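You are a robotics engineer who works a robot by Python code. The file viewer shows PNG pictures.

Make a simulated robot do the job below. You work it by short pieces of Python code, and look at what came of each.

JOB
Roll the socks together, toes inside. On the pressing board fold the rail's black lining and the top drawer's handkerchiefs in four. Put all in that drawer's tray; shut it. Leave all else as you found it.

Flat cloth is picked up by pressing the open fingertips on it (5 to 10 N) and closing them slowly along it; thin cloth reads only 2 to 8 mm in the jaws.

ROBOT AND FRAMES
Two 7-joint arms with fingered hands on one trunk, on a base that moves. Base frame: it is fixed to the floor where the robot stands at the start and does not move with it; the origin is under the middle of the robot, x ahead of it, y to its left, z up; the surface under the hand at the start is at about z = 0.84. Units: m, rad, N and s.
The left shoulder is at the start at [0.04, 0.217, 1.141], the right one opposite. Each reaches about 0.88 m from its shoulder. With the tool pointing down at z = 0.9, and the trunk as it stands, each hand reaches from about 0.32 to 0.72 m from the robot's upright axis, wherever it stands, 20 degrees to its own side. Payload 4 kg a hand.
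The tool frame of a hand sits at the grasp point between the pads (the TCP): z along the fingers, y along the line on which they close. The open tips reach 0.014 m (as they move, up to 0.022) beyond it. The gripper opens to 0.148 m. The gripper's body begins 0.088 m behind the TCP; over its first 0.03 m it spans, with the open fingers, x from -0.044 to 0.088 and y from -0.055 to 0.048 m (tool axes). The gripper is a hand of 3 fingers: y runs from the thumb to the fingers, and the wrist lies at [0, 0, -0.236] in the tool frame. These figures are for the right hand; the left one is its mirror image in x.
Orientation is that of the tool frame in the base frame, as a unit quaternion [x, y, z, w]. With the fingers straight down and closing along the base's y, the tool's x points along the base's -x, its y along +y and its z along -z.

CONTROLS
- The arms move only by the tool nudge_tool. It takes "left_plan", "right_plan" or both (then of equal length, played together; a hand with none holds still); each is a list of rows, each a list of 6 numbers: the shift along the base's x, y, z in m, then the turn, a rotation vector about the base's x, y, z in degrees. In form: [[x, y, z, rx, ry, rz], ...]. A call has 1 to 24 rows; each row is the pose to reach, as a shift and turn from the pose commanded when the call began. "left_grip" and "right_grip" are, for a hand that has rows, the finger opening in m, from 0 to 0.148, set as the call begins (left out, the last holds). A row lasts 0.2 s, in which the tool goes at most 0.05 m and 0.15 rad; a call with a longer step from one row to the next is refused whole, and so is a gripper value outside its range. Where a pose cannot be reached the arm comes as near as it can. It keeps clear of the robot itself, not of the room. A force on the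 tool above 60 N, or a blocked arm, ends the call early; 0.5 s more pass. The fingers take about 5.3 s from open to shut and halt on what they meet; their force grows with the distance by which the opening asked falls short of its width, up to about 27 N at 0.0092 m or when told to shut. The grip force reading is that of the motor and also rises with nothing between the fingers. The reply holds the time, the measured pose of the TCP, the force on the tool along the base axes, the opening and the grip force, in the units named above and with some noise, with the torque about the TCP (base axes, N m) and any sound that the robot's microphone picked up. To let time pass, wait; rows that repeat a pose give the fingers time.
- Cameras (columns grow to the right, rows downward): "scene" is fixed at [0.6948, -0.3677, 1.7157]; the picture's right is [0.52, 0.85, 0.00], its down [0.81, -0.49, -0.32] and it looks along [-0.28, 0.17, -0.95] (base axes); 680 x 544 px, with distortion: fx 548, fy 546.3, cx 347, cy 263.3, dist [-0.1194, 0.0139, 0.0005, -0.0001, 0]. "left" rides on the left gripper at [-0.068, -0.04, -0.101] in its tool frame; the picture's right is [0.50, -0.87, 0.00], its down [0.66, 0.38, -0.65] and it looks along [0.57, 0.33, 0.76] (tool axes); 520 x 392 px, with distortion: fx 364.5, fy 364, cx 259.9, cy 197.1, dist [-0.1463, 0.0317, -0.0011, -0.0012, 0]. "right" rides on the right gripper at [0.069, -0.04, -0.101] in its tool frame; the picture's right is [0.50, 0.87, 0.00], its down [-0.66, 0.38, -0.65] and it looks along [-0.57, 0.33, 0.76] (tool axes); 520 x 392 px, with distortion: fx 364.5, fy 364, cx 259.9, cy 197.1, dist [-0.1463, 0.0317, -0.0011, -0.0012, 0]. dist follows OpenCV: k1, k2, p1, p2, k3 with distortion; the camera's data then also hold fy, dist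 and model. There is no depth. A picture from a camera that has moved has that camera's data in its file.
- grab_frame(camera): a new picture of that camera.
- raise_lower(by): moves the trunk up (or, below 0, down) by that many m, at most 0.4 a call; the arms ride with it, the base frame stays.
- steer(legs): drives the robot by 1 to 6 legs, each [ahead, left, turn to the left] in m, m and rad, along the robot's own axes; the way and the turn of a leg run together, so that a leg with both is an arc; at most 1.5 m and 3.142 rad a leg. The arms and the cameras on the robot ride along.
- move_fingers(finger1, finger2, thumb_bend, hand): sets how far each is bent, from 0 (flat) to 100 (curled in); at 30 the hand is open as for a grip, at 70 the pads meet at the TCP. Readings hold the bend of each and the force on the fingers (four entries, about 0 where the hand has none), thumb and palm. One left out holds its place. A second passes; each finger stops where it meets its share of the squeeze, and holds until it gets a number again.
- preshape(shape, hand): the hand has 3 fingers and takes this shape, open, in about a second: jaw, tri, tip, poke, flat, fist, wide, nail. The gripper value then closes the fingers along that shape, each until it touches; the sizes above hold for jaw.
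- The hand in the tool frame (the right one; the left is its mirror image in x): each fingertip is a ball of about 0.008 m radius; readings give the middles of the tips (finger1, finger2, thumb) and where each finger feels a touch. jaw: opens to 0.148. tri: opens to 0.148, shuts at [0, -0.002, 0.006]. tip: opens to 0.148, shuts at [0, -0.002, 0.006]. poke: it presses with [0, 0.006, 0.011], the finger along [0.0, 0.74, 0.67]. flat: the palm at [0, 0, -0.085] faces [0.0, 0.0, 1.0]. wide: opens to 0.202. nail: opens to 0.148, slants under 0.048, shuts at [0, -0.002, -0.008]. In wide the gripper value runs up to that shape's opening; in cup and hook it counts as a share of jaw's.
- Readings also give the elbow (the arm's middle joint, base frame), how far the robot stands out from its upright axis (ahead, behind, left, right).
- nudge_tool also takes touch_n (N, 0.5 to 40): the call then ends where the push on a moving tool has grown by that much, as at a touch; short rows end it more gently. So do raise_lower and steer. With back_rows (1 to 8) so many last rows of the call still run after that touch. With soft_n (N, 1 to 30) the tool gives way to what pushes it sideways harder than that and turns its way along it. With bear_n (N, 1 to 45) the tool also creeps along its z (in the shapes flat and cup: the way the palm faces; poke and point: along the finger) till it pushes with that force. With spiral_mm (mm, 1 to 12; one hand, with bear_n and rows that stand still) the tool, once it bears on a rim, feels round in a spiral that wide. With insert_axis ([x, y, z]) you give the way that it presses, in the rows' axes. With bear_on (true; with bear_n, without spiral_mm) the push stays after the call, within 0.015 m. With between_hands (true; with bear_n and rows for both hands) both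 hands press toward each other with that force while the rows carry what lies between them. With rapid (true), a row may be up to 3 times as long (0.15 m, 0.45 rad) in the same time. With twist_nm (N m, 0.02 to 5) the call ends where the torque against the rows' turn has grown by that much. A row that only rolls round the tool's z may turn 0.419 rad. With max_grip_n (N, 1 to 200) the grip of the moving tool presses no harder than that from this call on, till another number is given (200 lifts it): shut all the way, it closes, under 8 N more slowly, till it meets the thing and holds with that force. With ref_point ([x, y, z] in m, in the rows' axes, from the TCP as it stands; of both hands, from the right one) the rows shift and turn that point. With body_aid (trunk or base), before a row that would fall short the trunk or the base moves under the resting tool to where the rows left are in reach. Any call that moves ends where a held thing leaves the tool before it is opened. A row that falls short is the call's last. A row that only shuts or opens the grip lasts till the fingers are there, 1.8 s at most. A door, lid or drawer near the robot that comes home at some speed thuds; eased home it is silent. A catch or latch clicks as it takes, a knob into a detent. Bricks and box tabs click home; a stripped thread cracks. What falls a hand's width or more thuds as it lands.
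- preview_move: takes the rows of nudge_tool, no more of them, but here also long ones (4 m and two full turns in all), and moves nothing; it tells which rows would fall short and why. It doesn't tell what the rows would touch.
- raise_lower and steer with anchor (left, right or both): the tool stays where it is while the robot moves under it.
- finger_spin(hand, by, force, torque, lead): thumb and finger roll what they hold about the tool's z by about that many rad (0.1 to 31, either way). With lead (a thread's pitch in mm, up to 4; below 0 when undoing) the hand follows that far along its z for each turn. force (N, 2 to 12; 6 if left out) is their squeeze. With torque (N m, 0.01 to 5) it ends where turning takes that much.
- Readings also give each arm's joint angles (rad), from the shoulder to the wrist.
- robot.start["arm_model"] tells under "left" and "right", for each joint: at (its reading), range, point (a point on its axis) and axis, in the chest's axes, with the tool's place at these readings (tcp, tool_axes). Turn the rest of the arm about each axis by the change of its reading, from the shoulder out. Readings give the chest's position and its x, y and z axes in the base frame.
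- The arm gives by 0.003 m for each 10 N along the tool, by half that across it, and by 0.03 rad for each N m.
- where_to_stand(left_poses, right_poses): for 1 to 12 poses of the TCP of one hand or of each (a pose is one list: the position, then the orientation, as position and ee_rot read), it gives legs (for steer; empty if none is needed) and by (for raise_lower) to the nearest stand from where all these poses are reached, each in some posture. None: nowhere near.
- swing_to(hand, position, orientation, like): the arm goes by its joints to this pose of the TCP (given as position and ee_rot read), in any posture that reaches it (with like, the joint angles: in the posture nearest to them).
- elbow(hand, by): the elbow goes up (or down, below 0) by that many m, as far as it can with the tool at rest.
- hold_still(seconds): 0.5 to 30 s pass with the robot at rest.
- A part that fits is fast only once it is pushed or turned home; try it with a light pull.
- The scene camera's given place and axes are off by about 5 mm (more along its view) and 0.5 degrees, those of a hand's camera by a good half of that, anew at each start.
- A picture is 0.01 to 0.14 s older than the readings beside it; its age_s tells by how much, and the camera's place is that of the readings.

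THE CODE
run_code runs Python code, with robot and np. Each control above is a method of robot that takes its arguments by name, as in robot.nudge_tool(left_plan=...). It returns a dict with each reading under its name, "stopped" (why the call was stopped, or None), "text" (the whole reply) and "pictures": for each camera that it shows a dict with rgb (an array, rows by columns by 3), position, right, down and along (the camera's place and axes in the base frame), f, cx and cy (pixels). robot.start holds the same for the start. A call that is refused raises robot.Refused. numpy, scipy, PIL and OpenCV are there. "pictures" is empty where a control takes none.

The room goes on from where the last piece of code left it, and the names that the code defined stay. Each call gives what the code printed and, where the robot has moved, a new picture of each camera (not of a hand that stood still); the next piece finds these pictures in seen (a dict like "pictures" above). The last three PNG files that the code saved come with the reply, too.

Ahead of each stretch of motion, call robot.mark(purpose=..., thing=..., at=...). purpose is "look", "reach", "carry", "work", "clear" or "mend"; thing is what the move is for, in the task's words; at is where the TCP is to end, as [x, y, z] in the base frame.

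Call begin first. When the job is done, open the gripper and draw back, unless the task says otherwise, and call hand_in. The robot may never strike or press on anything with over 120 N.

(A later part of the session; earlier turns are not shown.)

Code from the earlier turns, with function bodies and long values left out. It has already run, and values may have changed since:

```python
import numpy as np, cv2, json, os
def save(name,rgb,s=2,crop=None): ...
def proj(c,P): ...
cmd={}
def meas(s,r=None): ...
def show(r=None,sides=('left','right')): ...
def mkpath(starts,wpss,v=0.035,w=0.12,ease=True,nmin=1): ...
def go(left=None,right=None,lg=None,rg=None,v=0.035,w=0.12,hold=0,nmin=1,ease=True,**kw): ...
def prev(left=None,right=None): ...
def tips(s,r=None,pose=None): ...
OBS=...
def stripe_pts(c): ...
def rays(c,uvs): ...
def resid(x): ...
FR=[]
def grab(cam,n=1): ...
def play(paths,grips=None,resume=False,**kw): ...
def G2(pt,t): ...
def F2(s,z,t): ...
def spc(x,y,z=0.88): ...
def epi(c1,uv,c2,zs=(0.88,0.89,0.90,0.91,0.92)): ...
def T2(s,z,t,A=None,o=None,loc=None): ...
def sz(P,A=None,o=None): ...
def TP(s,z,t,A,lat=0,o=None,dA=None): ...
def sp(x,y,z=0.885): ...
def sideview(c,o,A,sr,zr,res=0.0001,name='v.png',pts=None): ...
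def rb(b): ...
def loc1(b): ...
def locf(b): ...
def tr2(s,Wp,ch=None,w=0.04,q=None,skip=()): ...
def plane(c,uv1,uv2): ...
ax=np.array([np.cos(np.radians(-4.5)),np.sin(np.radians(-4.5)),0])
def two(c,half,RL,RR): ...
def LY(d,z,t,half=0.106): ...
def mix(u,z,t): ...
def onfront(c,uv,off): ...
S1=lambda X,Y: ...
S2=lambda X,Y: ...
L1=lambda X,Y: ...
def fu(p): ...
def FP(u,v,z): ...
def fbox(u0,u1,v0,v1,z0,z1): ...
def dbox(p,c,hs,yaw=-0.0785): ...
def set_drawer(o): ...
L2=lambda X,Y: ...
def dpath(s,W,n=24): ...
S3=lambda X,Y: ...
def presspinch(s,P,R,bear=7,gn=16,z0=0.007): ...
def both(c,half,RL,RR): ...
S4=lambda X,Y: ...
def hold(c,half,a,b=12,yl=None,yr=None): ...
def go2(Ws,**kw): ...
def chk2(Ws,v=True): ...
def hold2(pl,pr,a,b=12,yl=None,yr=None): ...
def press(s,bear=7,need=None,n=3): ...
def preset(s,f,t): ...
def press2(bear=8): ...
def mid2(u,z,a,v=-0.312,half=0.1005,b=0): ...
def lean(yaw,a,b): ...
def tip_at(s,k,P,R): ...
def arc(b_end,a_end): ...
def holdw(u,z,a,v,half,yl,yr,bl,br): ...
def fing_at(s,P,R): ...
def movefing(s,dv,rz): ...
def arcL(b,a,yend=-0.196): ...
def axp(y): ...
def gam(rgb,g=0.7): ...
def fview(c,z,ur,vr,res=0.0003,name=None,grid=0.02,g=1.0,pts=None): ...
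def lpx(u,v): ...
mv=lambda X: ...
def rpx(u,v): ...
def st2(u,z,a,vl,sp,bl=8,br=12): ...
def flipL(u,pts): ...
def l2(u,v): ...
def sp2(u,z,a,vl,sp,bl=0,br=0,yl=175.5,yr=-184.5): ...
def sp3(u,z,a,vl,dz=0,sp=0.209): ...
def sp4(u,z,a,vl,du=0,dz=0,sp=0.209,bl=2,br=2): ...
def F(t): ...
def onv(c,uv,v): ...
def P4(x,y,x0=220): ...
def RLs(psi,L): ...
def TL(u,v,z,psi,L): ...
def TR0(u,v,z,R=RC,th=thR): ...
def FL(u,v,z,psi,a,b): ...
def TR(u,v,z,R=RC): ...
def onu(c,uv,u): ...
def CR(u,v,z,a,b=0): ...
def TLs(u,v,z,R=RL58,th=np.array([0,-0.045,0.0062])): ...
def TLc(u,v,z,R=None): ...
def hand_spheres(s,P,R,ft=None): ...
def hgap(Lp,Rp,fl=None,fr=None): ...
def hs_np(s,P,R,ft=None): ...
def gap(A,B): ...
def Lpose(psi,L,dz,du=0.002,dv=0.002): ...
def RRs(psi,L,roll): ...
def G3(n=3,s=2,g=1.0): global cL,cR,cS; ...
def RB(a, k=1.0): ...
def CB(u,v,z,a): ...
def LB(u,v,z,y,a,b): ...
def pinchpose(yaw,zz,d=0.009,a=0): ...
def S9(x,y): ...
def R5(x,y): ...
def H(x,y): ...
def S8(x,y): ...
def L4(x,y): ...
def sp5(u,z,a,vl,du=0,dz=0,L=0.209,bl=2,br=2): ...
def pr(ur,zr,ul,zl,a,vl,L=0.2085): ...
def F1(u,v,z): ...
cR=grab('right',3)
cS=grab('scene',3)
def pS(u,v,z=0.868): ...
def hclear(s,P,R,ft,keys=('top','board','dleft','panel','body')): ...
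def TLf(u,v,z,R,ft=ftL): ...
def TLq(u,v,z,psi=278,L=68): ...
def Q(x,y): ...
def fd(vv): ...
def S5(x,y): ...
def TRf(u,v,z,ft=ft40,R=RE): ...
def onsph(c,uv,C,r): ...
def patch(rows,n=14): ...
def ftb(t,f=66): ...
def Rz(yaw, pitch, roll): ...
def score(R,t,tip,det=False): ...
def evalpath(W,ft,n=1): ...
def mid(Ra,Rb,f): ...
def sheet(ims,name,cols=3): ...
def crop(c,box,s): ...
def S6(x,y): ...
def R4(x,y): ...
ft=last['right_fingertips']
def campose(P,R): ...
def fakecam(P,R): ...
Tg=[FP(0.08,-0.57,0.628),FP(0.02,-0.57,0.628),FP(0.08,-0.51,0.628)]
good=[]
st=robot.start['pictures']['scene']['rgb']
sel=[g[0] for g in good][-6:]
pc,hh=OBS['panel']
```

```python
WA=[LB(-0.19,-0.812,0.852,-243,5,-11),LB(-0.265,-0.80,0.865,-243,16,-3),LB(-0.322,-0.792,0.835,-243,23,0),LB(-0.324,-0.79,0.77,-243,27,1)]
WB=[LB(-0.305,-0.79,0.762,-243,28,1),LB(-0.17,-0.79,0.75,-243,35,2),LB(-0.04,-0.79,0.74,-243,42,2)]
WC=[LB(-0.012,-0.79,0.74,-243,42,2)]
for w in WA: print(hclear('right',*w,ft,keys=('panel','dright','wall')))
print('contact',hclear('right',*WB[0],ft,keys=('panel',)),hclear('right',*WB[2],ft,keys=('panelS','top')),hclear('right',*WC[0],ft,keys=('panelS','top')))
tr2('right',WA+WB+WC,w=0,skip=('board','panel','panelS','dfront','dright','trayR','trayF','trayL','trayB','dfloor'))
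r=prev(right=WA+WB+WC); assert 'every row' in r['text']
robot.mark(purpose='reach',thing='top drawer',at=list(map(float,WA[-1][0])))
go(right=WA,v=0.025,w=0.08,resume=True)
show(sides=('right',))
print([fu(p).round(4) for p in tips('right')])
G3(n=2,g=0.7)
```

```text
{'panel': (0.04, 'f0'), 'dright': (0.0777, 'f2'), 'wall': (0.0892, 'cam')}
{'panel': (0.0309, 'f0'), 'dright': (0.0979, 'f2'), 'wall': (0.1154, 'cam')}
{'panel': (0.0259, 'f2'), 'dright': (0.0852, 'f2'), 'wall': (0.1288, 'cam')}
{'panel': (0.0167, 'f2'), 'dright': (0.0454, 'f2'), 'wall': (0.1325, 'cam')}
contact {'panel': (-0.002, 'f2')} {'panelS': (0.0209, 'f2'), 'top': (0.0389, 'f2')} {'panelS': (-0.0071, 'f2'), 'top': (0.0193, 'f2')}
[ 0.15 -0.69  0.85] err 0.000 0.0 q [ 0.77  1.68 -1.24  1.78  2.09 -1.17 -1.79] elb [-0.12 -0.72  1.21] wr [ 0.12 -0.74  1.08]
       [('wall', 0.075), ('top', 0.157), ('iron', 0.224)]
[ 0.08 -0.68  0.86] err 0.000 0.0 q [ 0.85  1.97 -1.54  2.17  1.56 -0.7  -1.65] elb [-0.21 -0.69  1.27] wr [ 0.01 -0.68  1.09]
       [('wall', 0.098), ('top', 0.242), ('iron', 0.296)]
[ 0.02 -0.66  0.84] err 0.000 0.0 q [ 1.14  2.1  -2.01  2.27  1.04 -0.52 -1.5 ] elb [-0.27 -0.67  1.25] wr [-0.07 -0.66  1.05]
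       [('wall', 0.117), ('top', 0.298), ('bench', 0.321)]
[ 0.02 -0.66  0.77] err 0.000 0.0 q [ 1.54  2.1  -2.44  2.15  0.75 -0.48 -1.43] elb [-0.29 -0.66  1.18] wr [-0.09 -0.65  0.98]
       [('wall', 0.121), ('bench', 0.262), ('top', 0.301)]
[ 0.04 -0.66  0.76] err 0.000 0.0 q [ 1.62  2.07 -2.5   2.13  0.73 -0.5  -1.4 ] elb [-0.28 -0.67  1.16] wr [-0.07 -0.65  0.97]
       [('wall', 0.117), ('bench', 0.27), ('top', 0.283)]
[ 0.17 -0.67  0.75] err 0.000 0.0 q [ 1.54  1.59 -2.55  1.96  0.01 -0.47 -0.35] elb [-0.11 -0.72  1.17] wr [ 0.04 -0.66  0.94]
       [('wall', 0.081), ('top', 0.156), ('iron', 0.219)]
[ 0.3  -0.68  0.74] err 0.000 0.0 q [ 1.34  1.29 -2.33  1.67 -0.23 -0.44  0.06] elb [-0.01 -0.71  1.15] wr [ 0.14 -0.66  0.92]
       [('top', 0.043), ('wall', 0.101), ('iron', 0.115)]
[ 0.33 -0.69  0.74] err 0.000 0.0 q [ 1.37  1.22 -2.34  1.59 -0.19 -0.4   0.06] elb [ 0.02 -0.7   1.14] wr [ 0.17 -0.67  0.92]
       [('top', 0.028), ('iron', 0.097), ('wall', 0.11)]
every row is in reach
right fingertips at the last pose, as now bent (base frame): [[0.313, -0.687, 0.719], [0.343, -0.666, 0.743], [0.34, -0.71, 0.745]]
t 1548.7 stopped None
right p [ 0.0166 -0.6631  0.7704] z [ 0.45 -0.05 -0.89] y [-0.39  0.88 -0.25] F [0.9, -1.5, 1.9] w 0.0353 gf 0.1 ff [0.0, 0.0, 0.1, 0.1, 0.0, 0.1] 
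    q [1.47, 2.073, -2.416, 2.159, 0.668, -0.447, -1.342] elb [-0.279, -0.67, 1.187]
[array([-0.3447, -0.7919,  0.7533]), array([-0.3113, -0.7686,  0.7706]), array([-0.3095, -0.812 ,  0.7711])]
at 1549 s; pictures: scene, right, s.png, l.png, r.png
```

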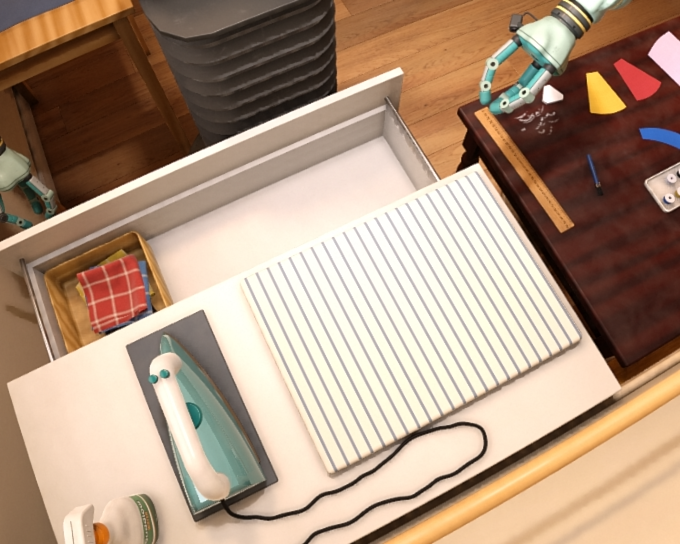

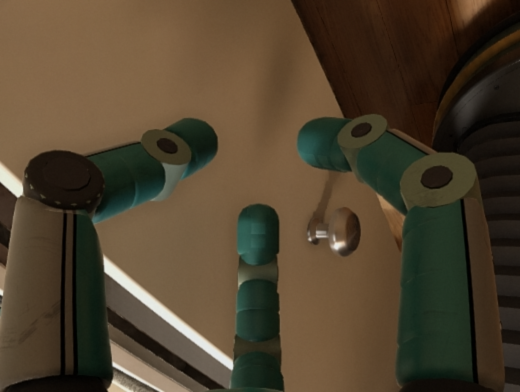

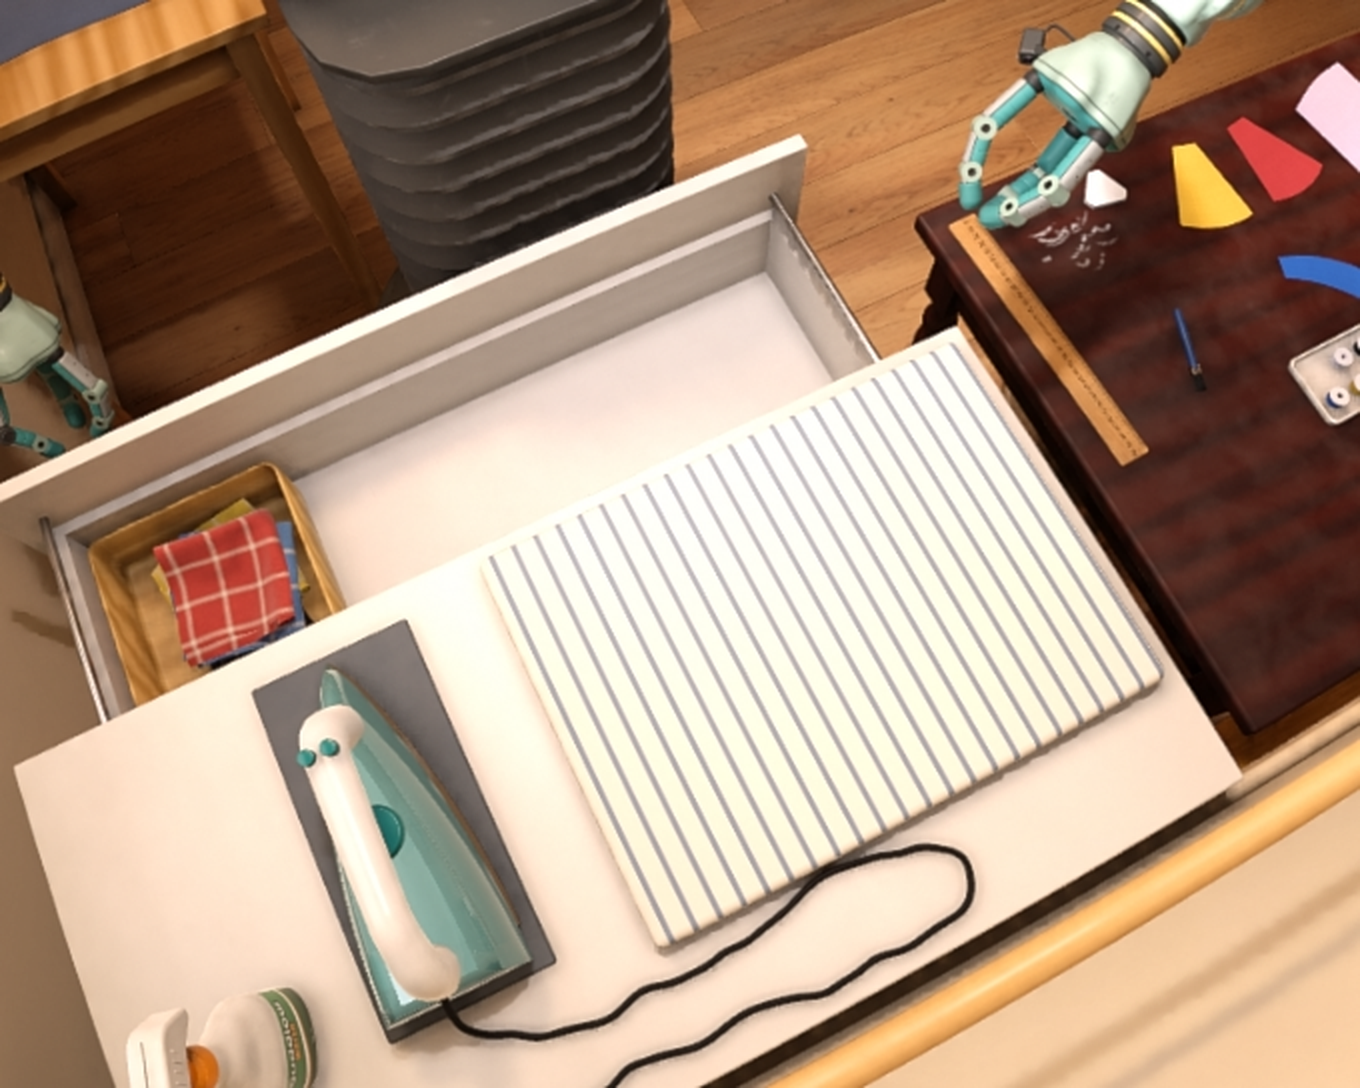

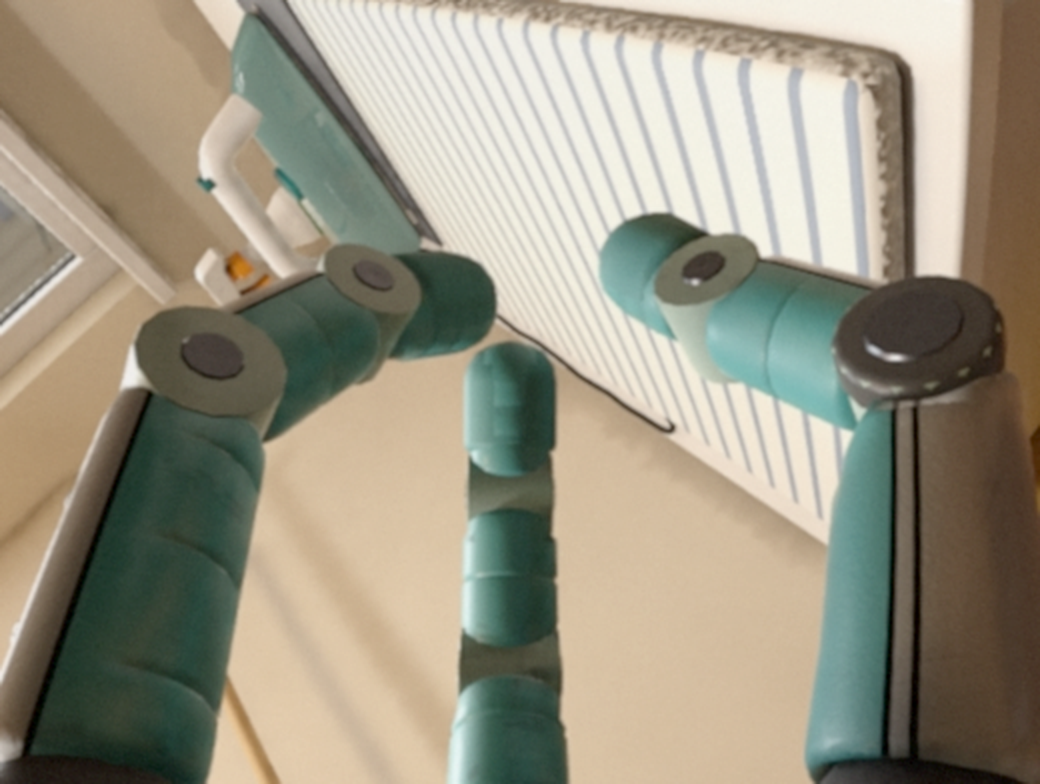

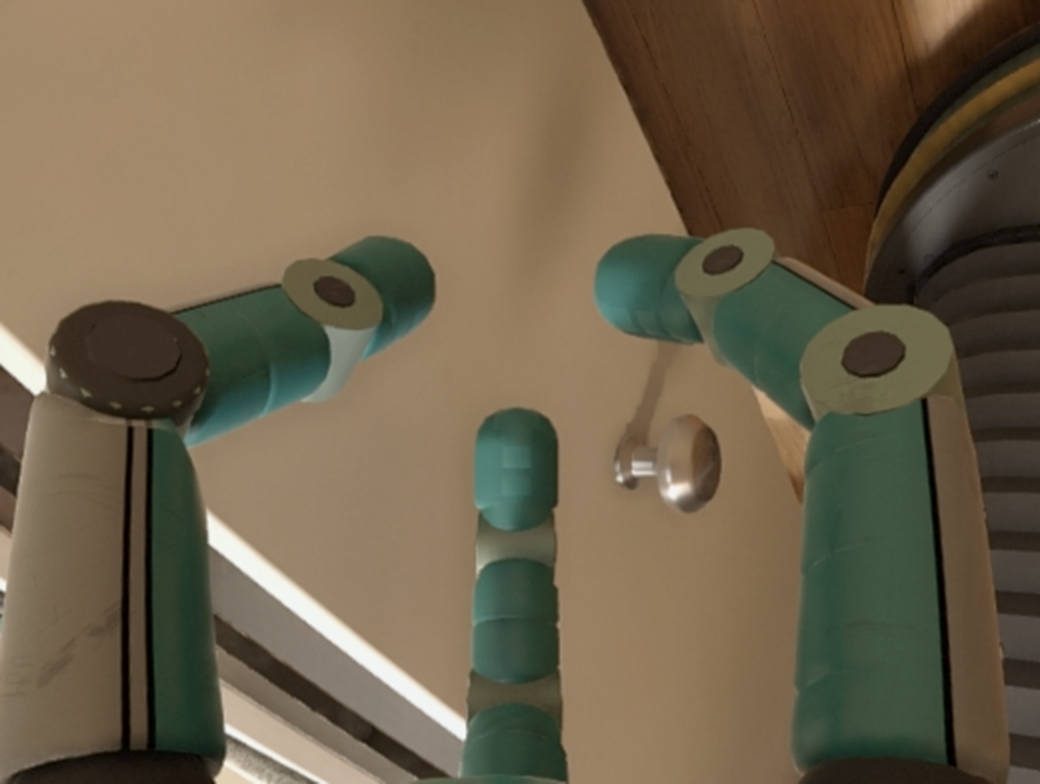

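```python
robot.mark(purpose='work',thing='top drawer',at=list(map(float,FP(-0.018,-0.79,0.744))))
Wp0=[LB(-0.313,-0.79,0.752,-243,29,1),LB(-0.296,-0.79,0.746,-243,30,1)]
Wp1=[LB(-0.17,-0.79,0.745,-243,36,2),LB(-0.036,-0.79,0.744,-243,42,2)]
pa=mkpath({'right':cmd['right']},{'right':Wp0},0.007,0.05,False)['right']
pb=mkpath({'right':pa[-1]},{'right':Wp1},0.016,0.05,True)['right']
print(len(pa),len(pb))
r=play({'right':pa+pb})
print(r['text'][:600])
show(sides=('right',))
print([fu(p).round(4) for p in tips('right')])
G3(n=2,g=0.7)
```

```text
6 18
time: 1554.0
left_position: [0.374, 0.1011, 0.9985]
left_ee_rot: [0.885, 0.06, 0.032, 0.46]
left_ft_force: [1.2, -0.1, 0.5]
left_wrist_torque: [0.15, 0.19, -0.15]
left_width: 0.0194
left_grasp_force: 0.0
left_shape: fingers
left_bend: [68.0, 68.0, 60.0]
left_finger forces: [0.0, 0.0, 0.0, 0.0, 0.1, 0.0]
left_fingertips: [[-0.0103, 0.0063, 0.0066], [0.0091, 0.006, 0.0061], [0.0002, -0.0269, 0.0058]]
left_joint angles: [0.778, 1.204, -0.714, 1.765, -1.395, 1.361, 1.705]
left_elbow: [0.089, 0.401, 1.104]
right_position: [0.301, -0.6847, 0.7422]
right_ee_rot: [-0.216, 0.91, -0.126, 0.331]
right_ft
t 1554.0 stopped None
right p [ 0.301  -0.6847  0.7422] z [ 0.66 -0.09 -0.75] y [-0.31  0.87 -0.37] F [-2.8, -0.4, 0.6] w 0.0353 gf 0.1 ff [0.1, 0.1, 0.0, 0.0, 3.8, 0.0] 
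    q [1.178, 1.337, -2.087, 1.689, -0.037, -0.421, -0.202] elb [-0.025, -0.71, 1.138]
[array([-0.0545, -0.7913,  0.7206]), array([-0.0266, -0.7684,  0.7461]), array([-0.0258, -0.8124,  0.7477])]
at 1554 s; pictures: scene, right, s.png, l.png, r.png
```

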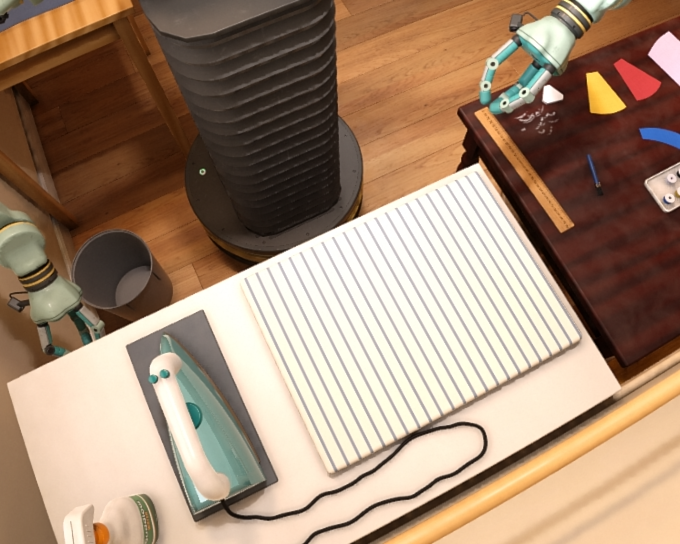

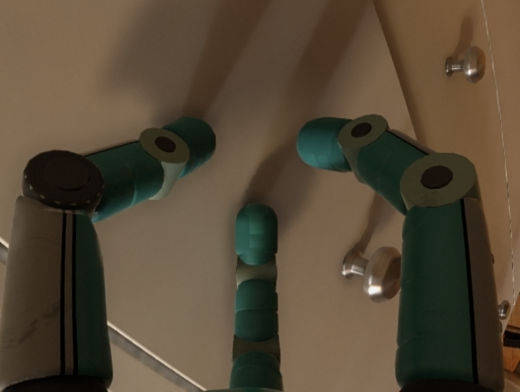

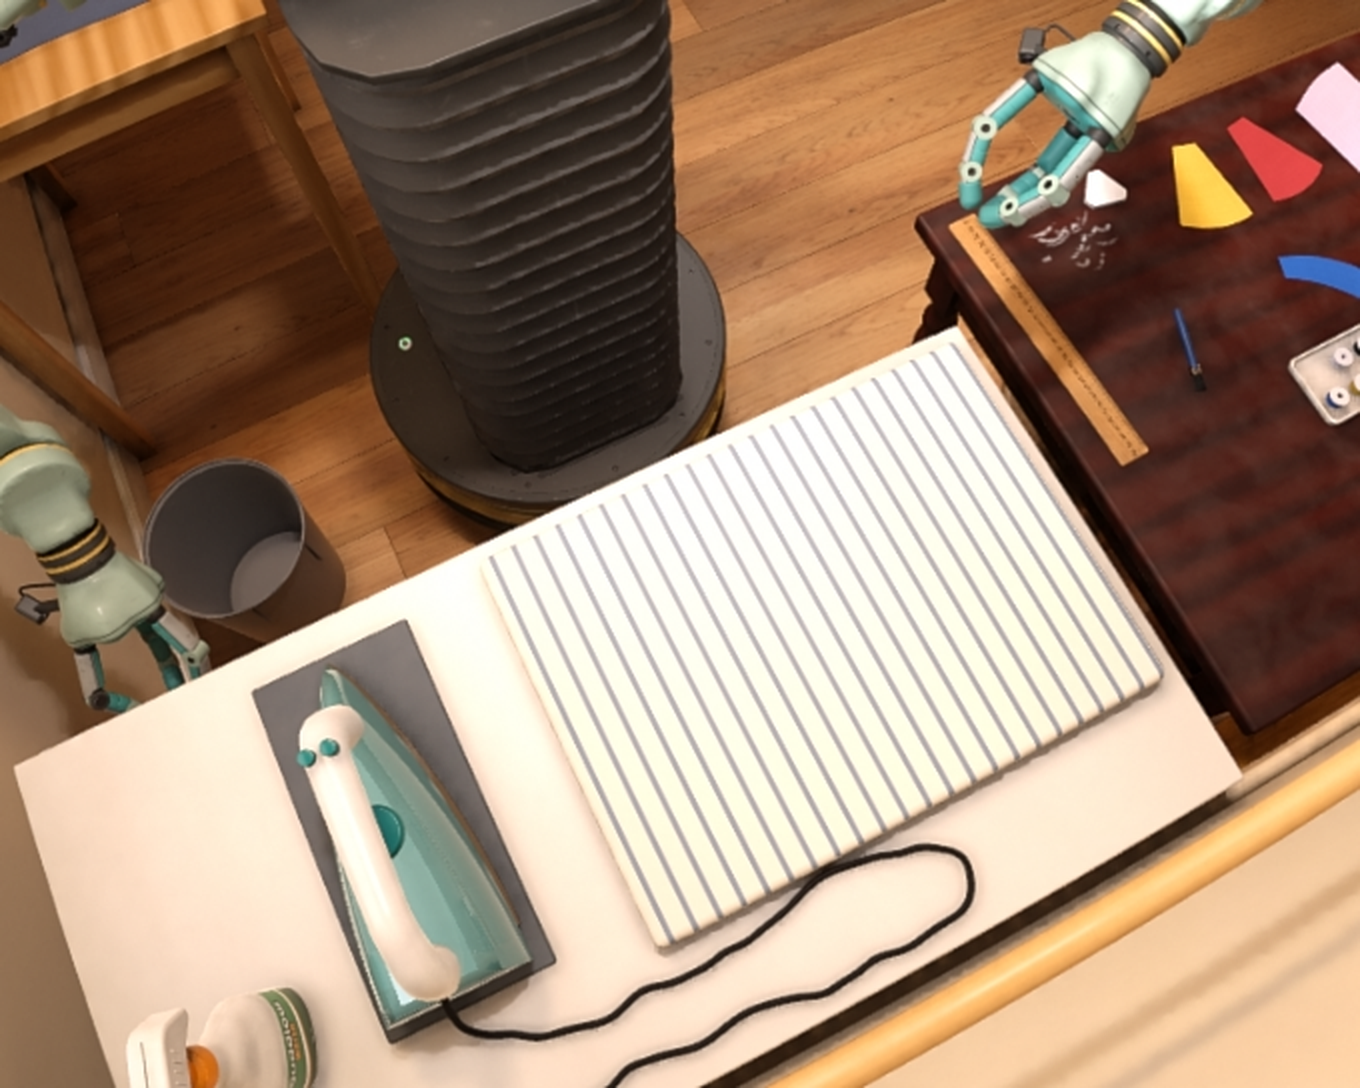

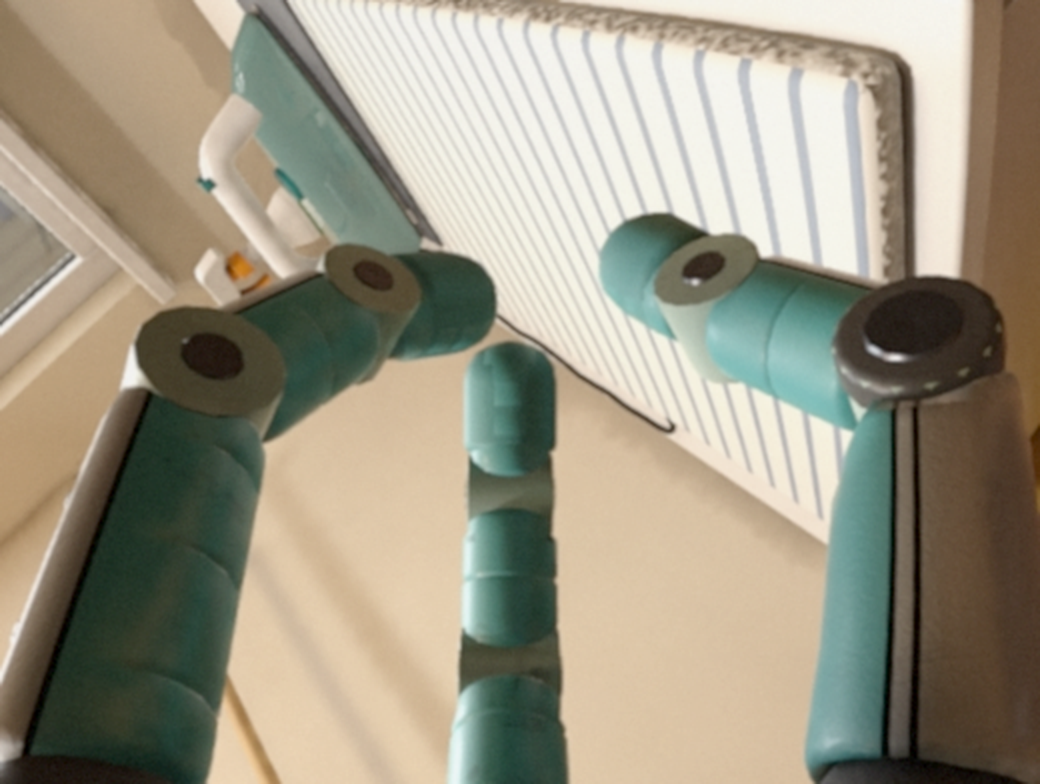

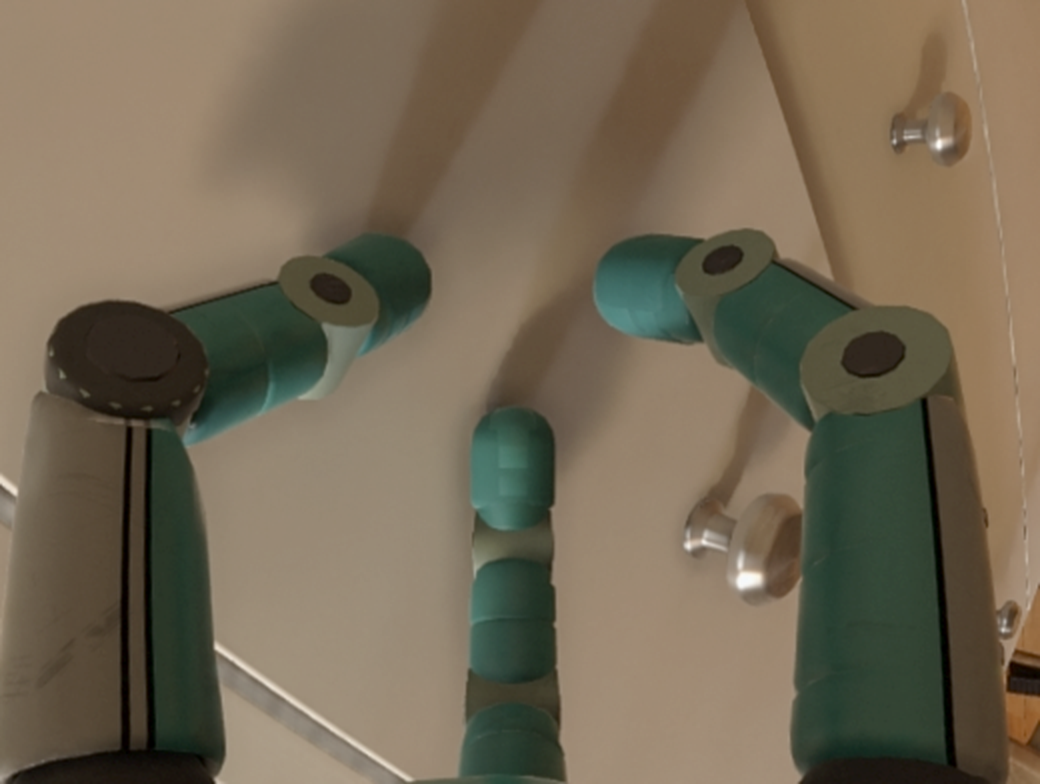

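```python
p0,R0=cmd['right']
path=[(p0+ax*0.003*k,R0) for k in range(1,12)]
r=play({'right':path},touch_n=9)
print(r['stopped'], [l for l in r['text'].split('\n') if 'sound' in l.lower() or 'heard' in l.lower()])
show(sides=('right',))
print(fu(meas('right')[0]),[fu(p).round(4) for p in tips('right')])
G3(n=3,g=0.7)
```

```text
STOP: stopped in row 11 (right hand): the force on the tool changed by as much as was asked; the commanded pose now lies on the row's line, as far along as the tool got
stopped in row 11 (right hand): the force on the tool changed by as much as was asked; the commanded pose now lies on the row's line, as far along as the tool got ['heard: click']
t 1556.7 stopped stopped in row 11 (right hand): the force on the tool changed by as much as was asked; the commanded pose now lies on the row's line, as far along as the tool got
right p [ 0.3242 -0.6886  0.7436] z [ 0.66 -0.09 -0.75] y [-0.31  0.87 -0.38] F [-3.8, -0.8, 2.8] w 0.0349 gf 0.1 ff [0.0, 0.0, 0.0, 0.0, 5.3, 0.0] 
    q [1.213, 1.292, -2.1, 1.627, 0.028, -0.396, -0.25] elb [-0.008, -0.706, 1.136]
[-0.0157 -0.7923  0.7436] [array([-0.0309, -0.7934,  0.7219]), array([-0.0018, -0.7698,  0.7464]), array([-0.0037, -0.8131,  0.7491])]
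at 1557 s; pictures: scene, right, s.png, l.png, r.png
```

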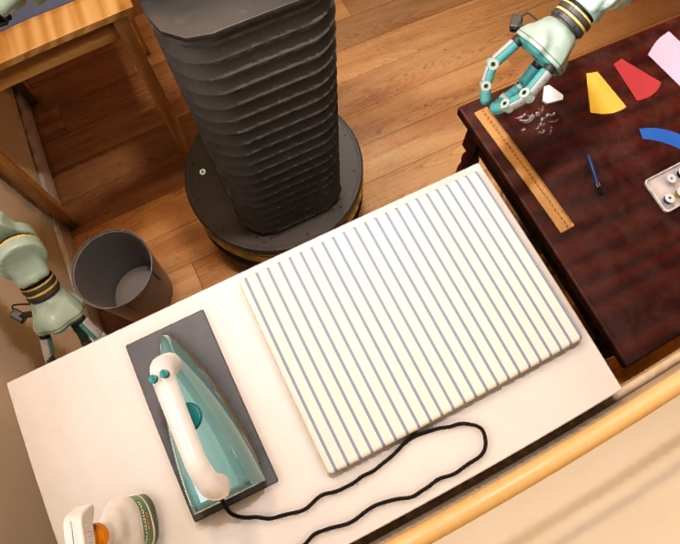

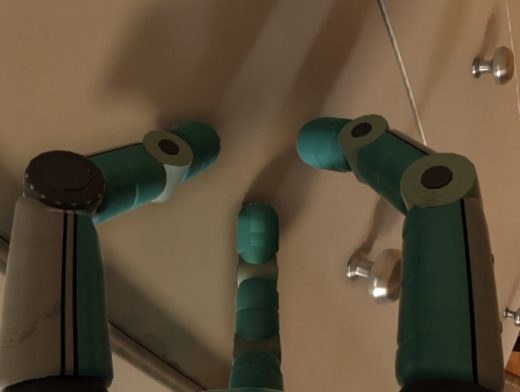

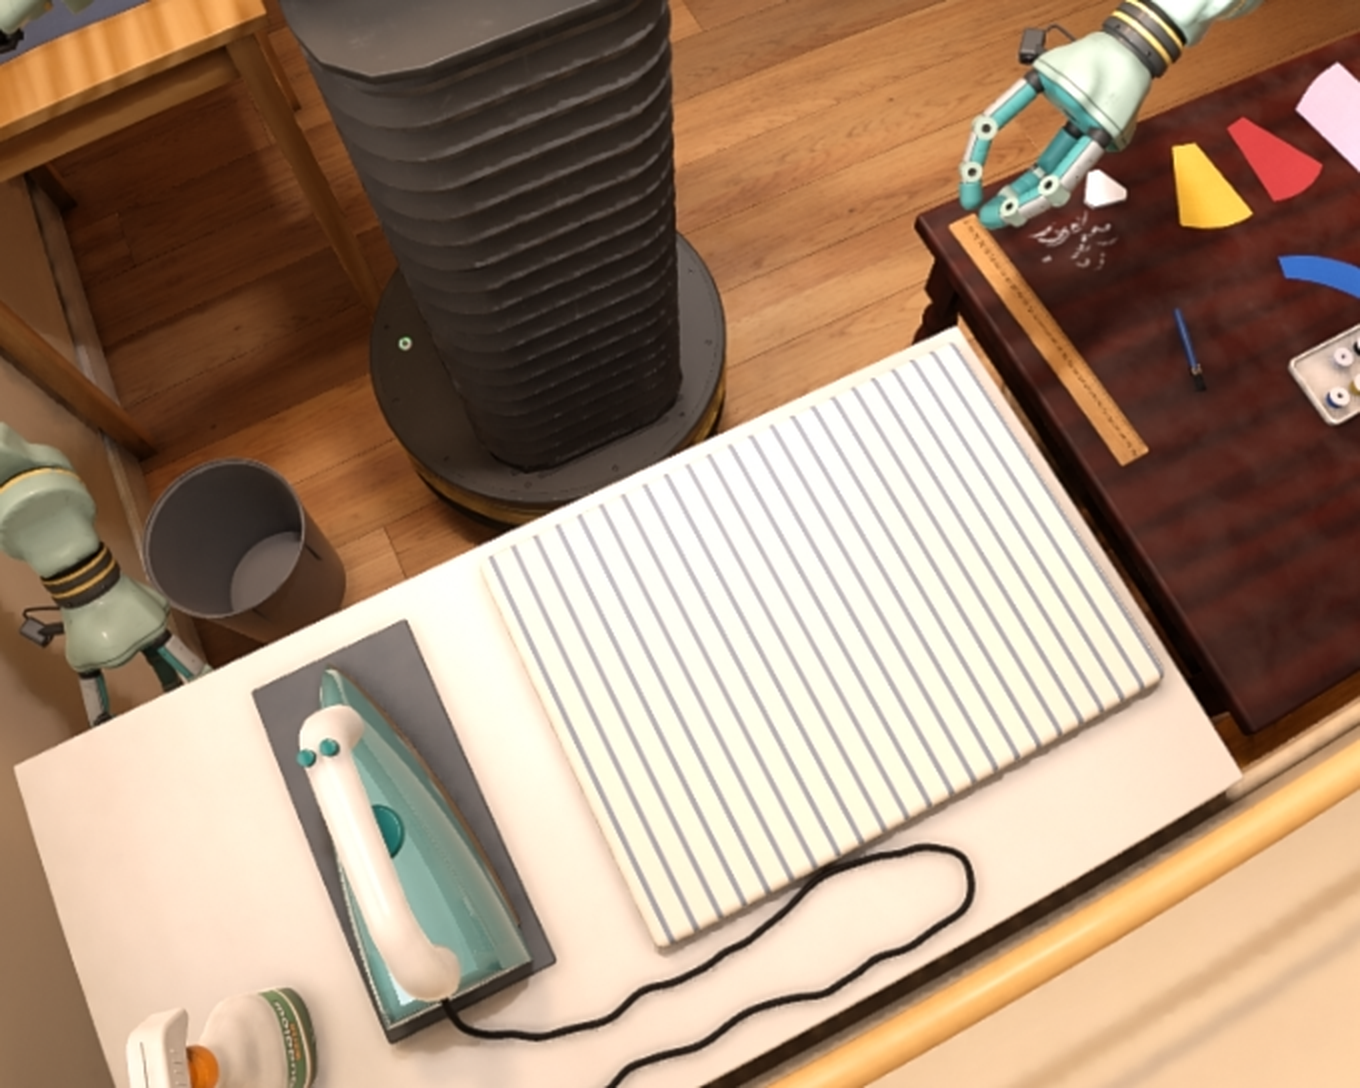

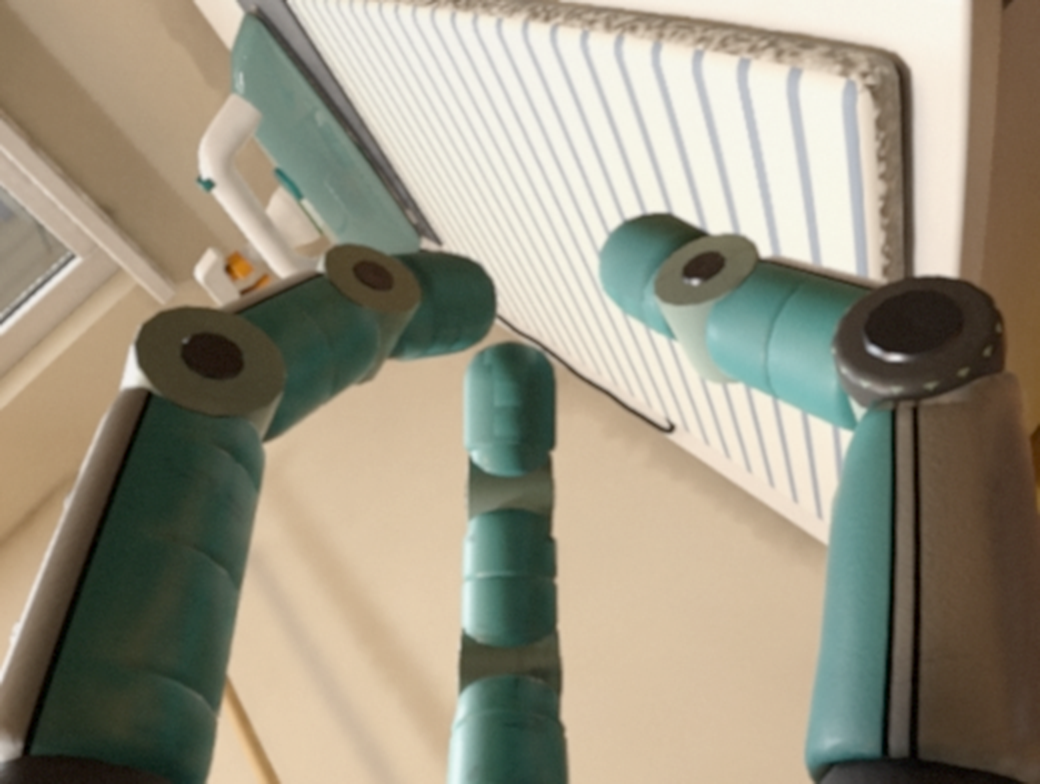

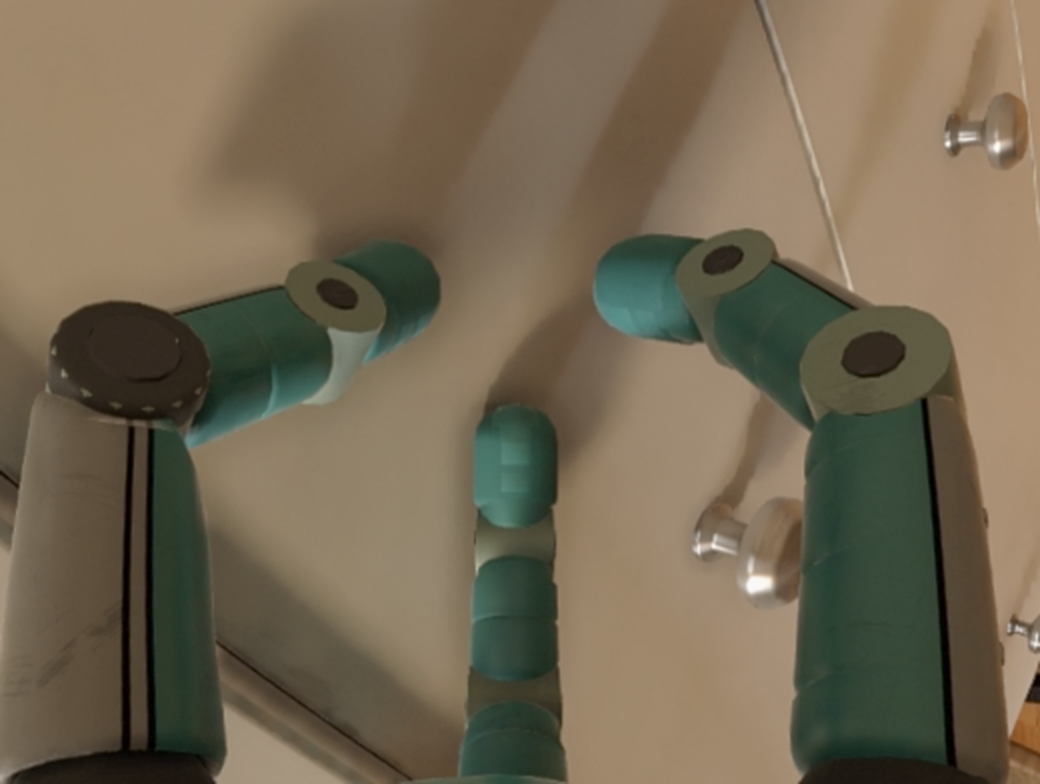

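```python
WE=[LB(-0.06,-0.79,0.755,-243,41,2),LB(-0.16,-0.76,0.83,-243,33,2)]
tr2('right',WE,w=0,skip=('board','panel','dfront','dright','trayR','trayF','trayL','trayB','dfloor'))
r=prev(right=WE); assert 'every row' in r['text']
robot.mark(purpose='clear',thing='top drawer',at=list(map(float,WE[-1][0])))
pr=mkpath({'right':cmd['right']},{'right':WE},0.02,0.08,True)['right']
r=play({'right':pr,'left':[cmd['left']]*len(pr)},{'right':0.08,'left':0.07})
print([l for l in r['text'].split('\n') if 'heard' in l.lower()])
show()
G3(n=4,g=0.7)
```

```text
[ 0.28 -0.68  0.76] err 0.000 0.0 q [ 1.21  1.39 -2.11  1.75  0.01 -0.43 -0.27] elb [-0.04 -0.71  1.15] wr [ 0.13 -0.66  0.93]
       [('panelS', 0.047), ('top', 0.052), ('wall', 0.092)]
[ 0.18 -0.65  0.83] err 0.000 0.0 q [ 1.3   1.72 -2.01  2.2   0.71 -0.7  -0.9 ] elb [-0.15 -0.71  1.19] wr [ 0.06 -0.63  1.03]
       [('wall', 0.082), ('top', 0.137), ('panelS', 0.148)]
every row is in reach
right fingertips at the last pose, as now bent (base frame): [[0.166, -0.643, 0.812], [0.2, -0.622, 0.832], [0.196, -0.665, 0.834]]
[]
t 1559.4 stopped None
left p [0.3741 0.1013 0.9984] z [ 0.11 -0.81 -0.57] y [ 0.08 -0.57  0.82] F [0.8, 0.0, 1.1] w 0.0691 gf 0.1 ff [0.1, 0.0, 0.1, 0.1, 0.0, 0.1] 
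    q [0.778, 1.203, -0.716, 1.761, -1.396, 1.363, 1.705] elb [0.089, 0.401, 1.104]
right p [ 0.1847 -0.6442  0.8308] z [ 0.55 -0.07 -0.84] y [-0.37  0.88 -0.31] F [0.2, -1.2, 1.8] w 0.0792 gf 0.1 ff [0.1, 0.0, 0.0, 0.0, 0.0, 0.0] 
    q [1.312, 1.735, -2.014, 2.21, 0.702, -0.702, -0.906] elb [-0.157, -0.715, 1.19]
at 1559 s; pictures: scene, right, left, s.png, l.png, r.png
```

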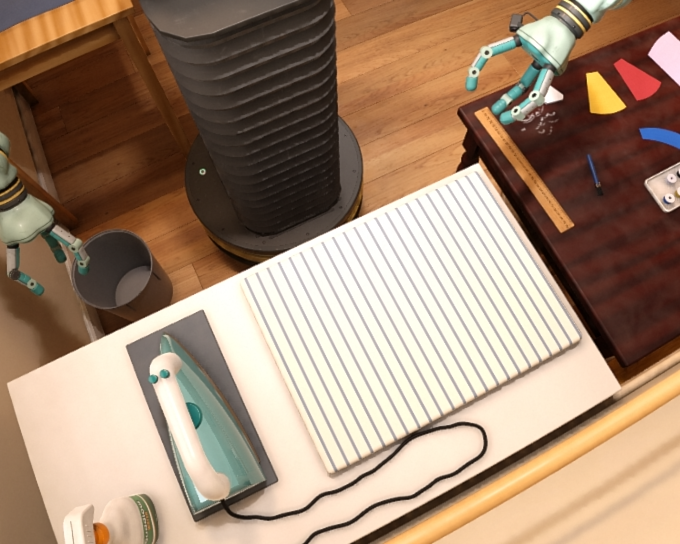

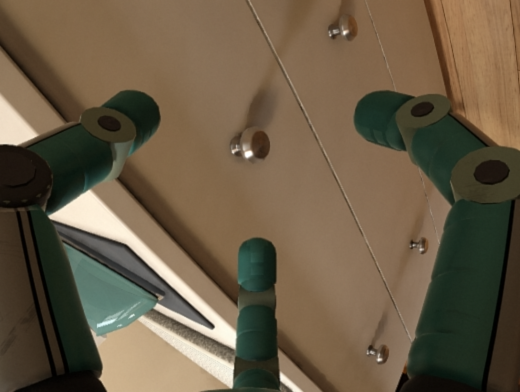

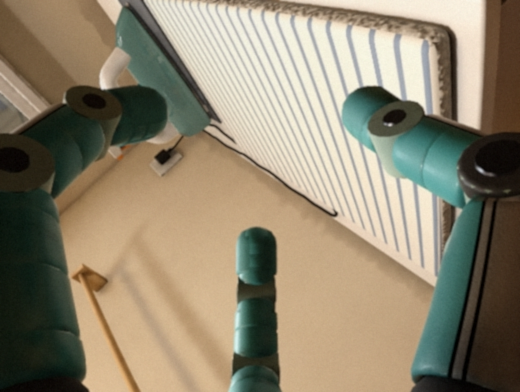

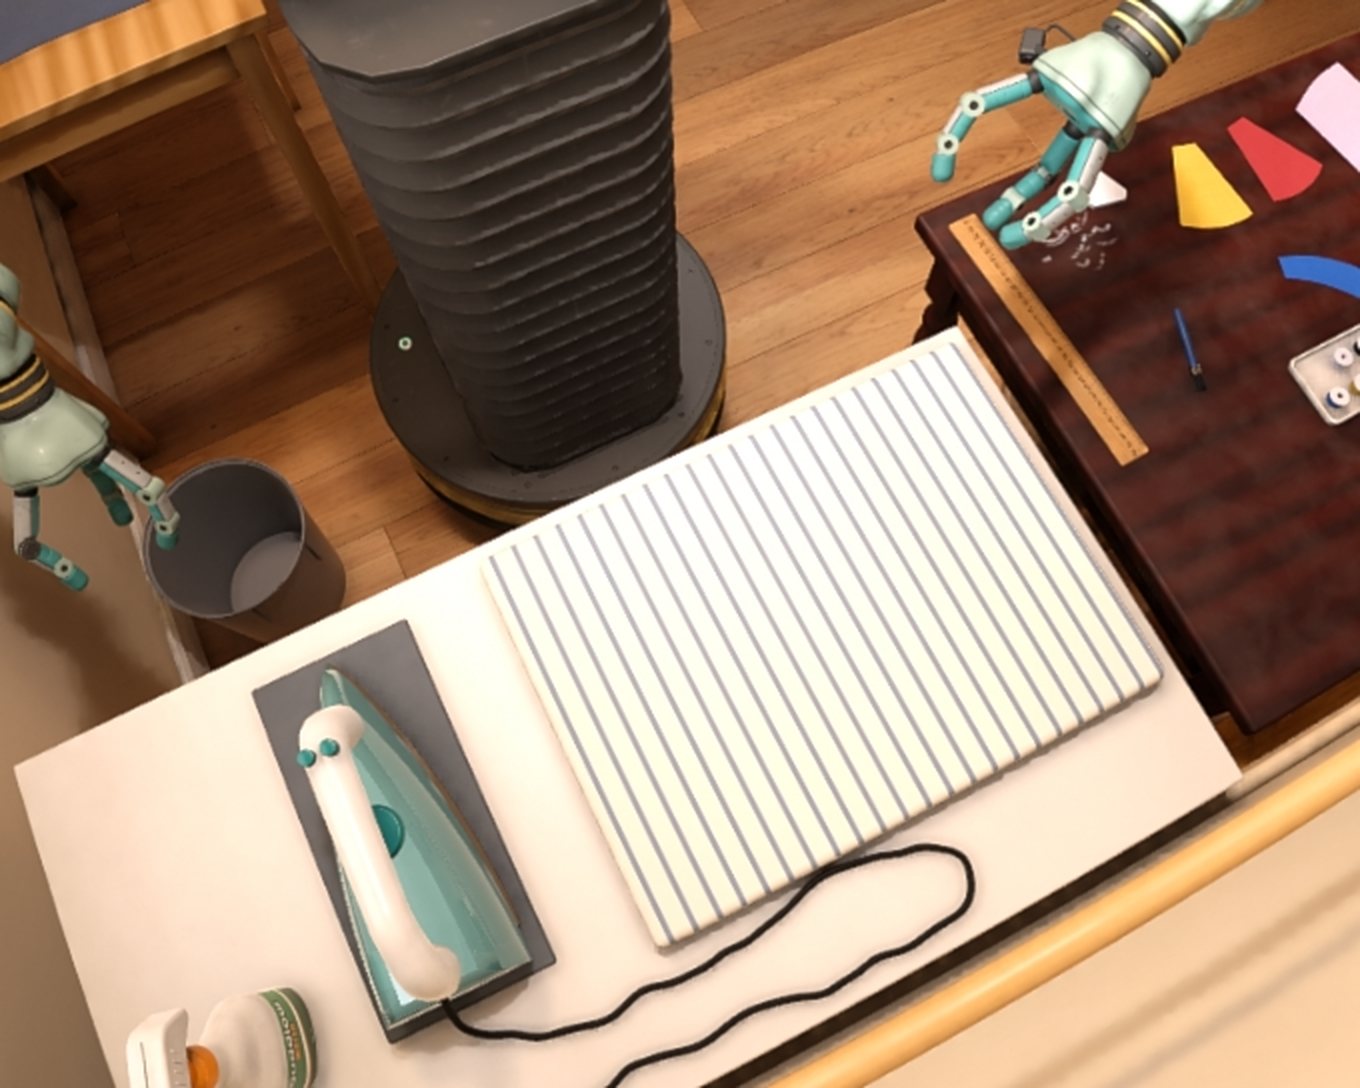

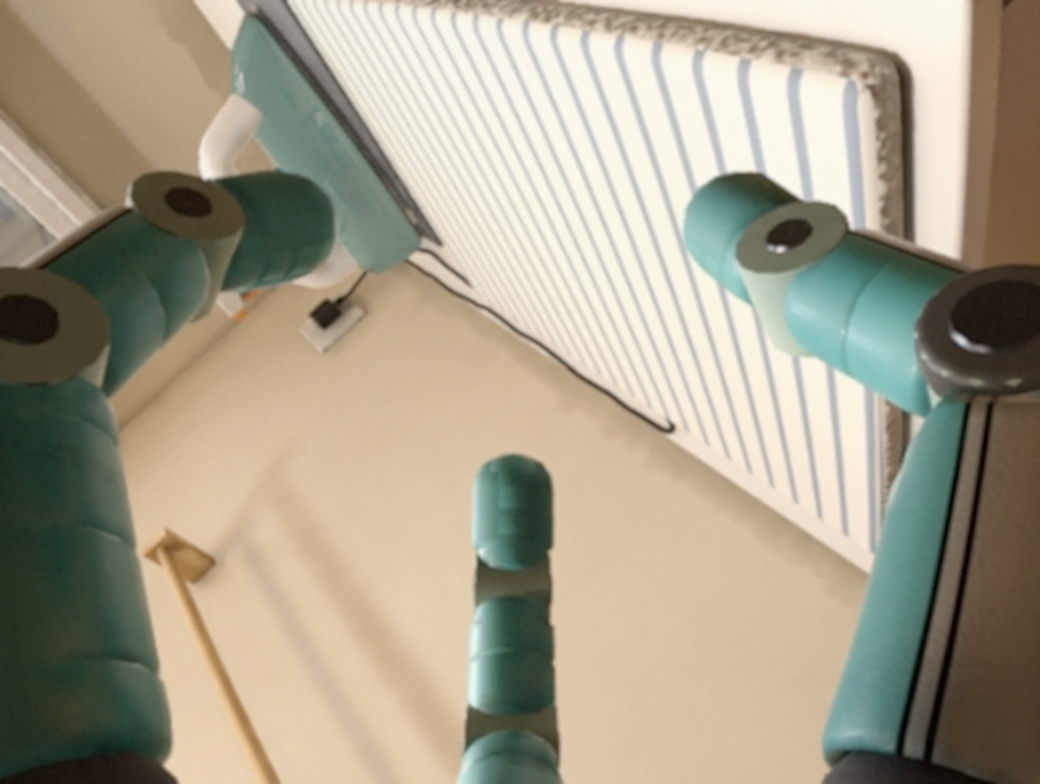

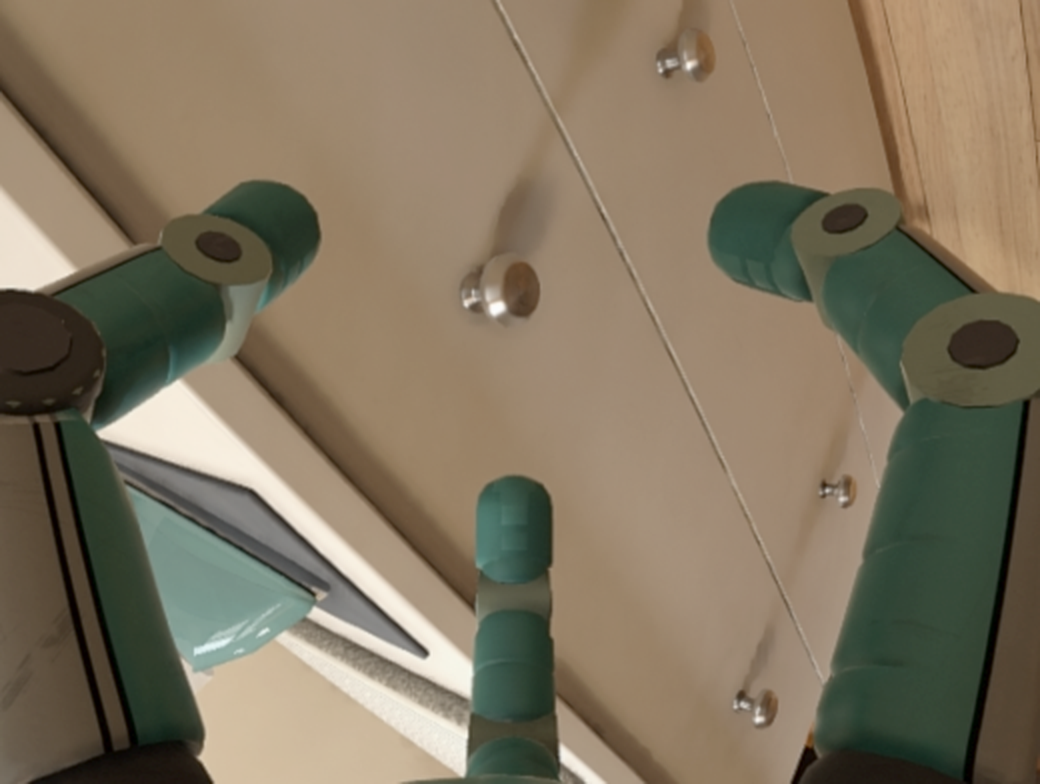

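Request:
hand_in()

```text
Handed in.
```

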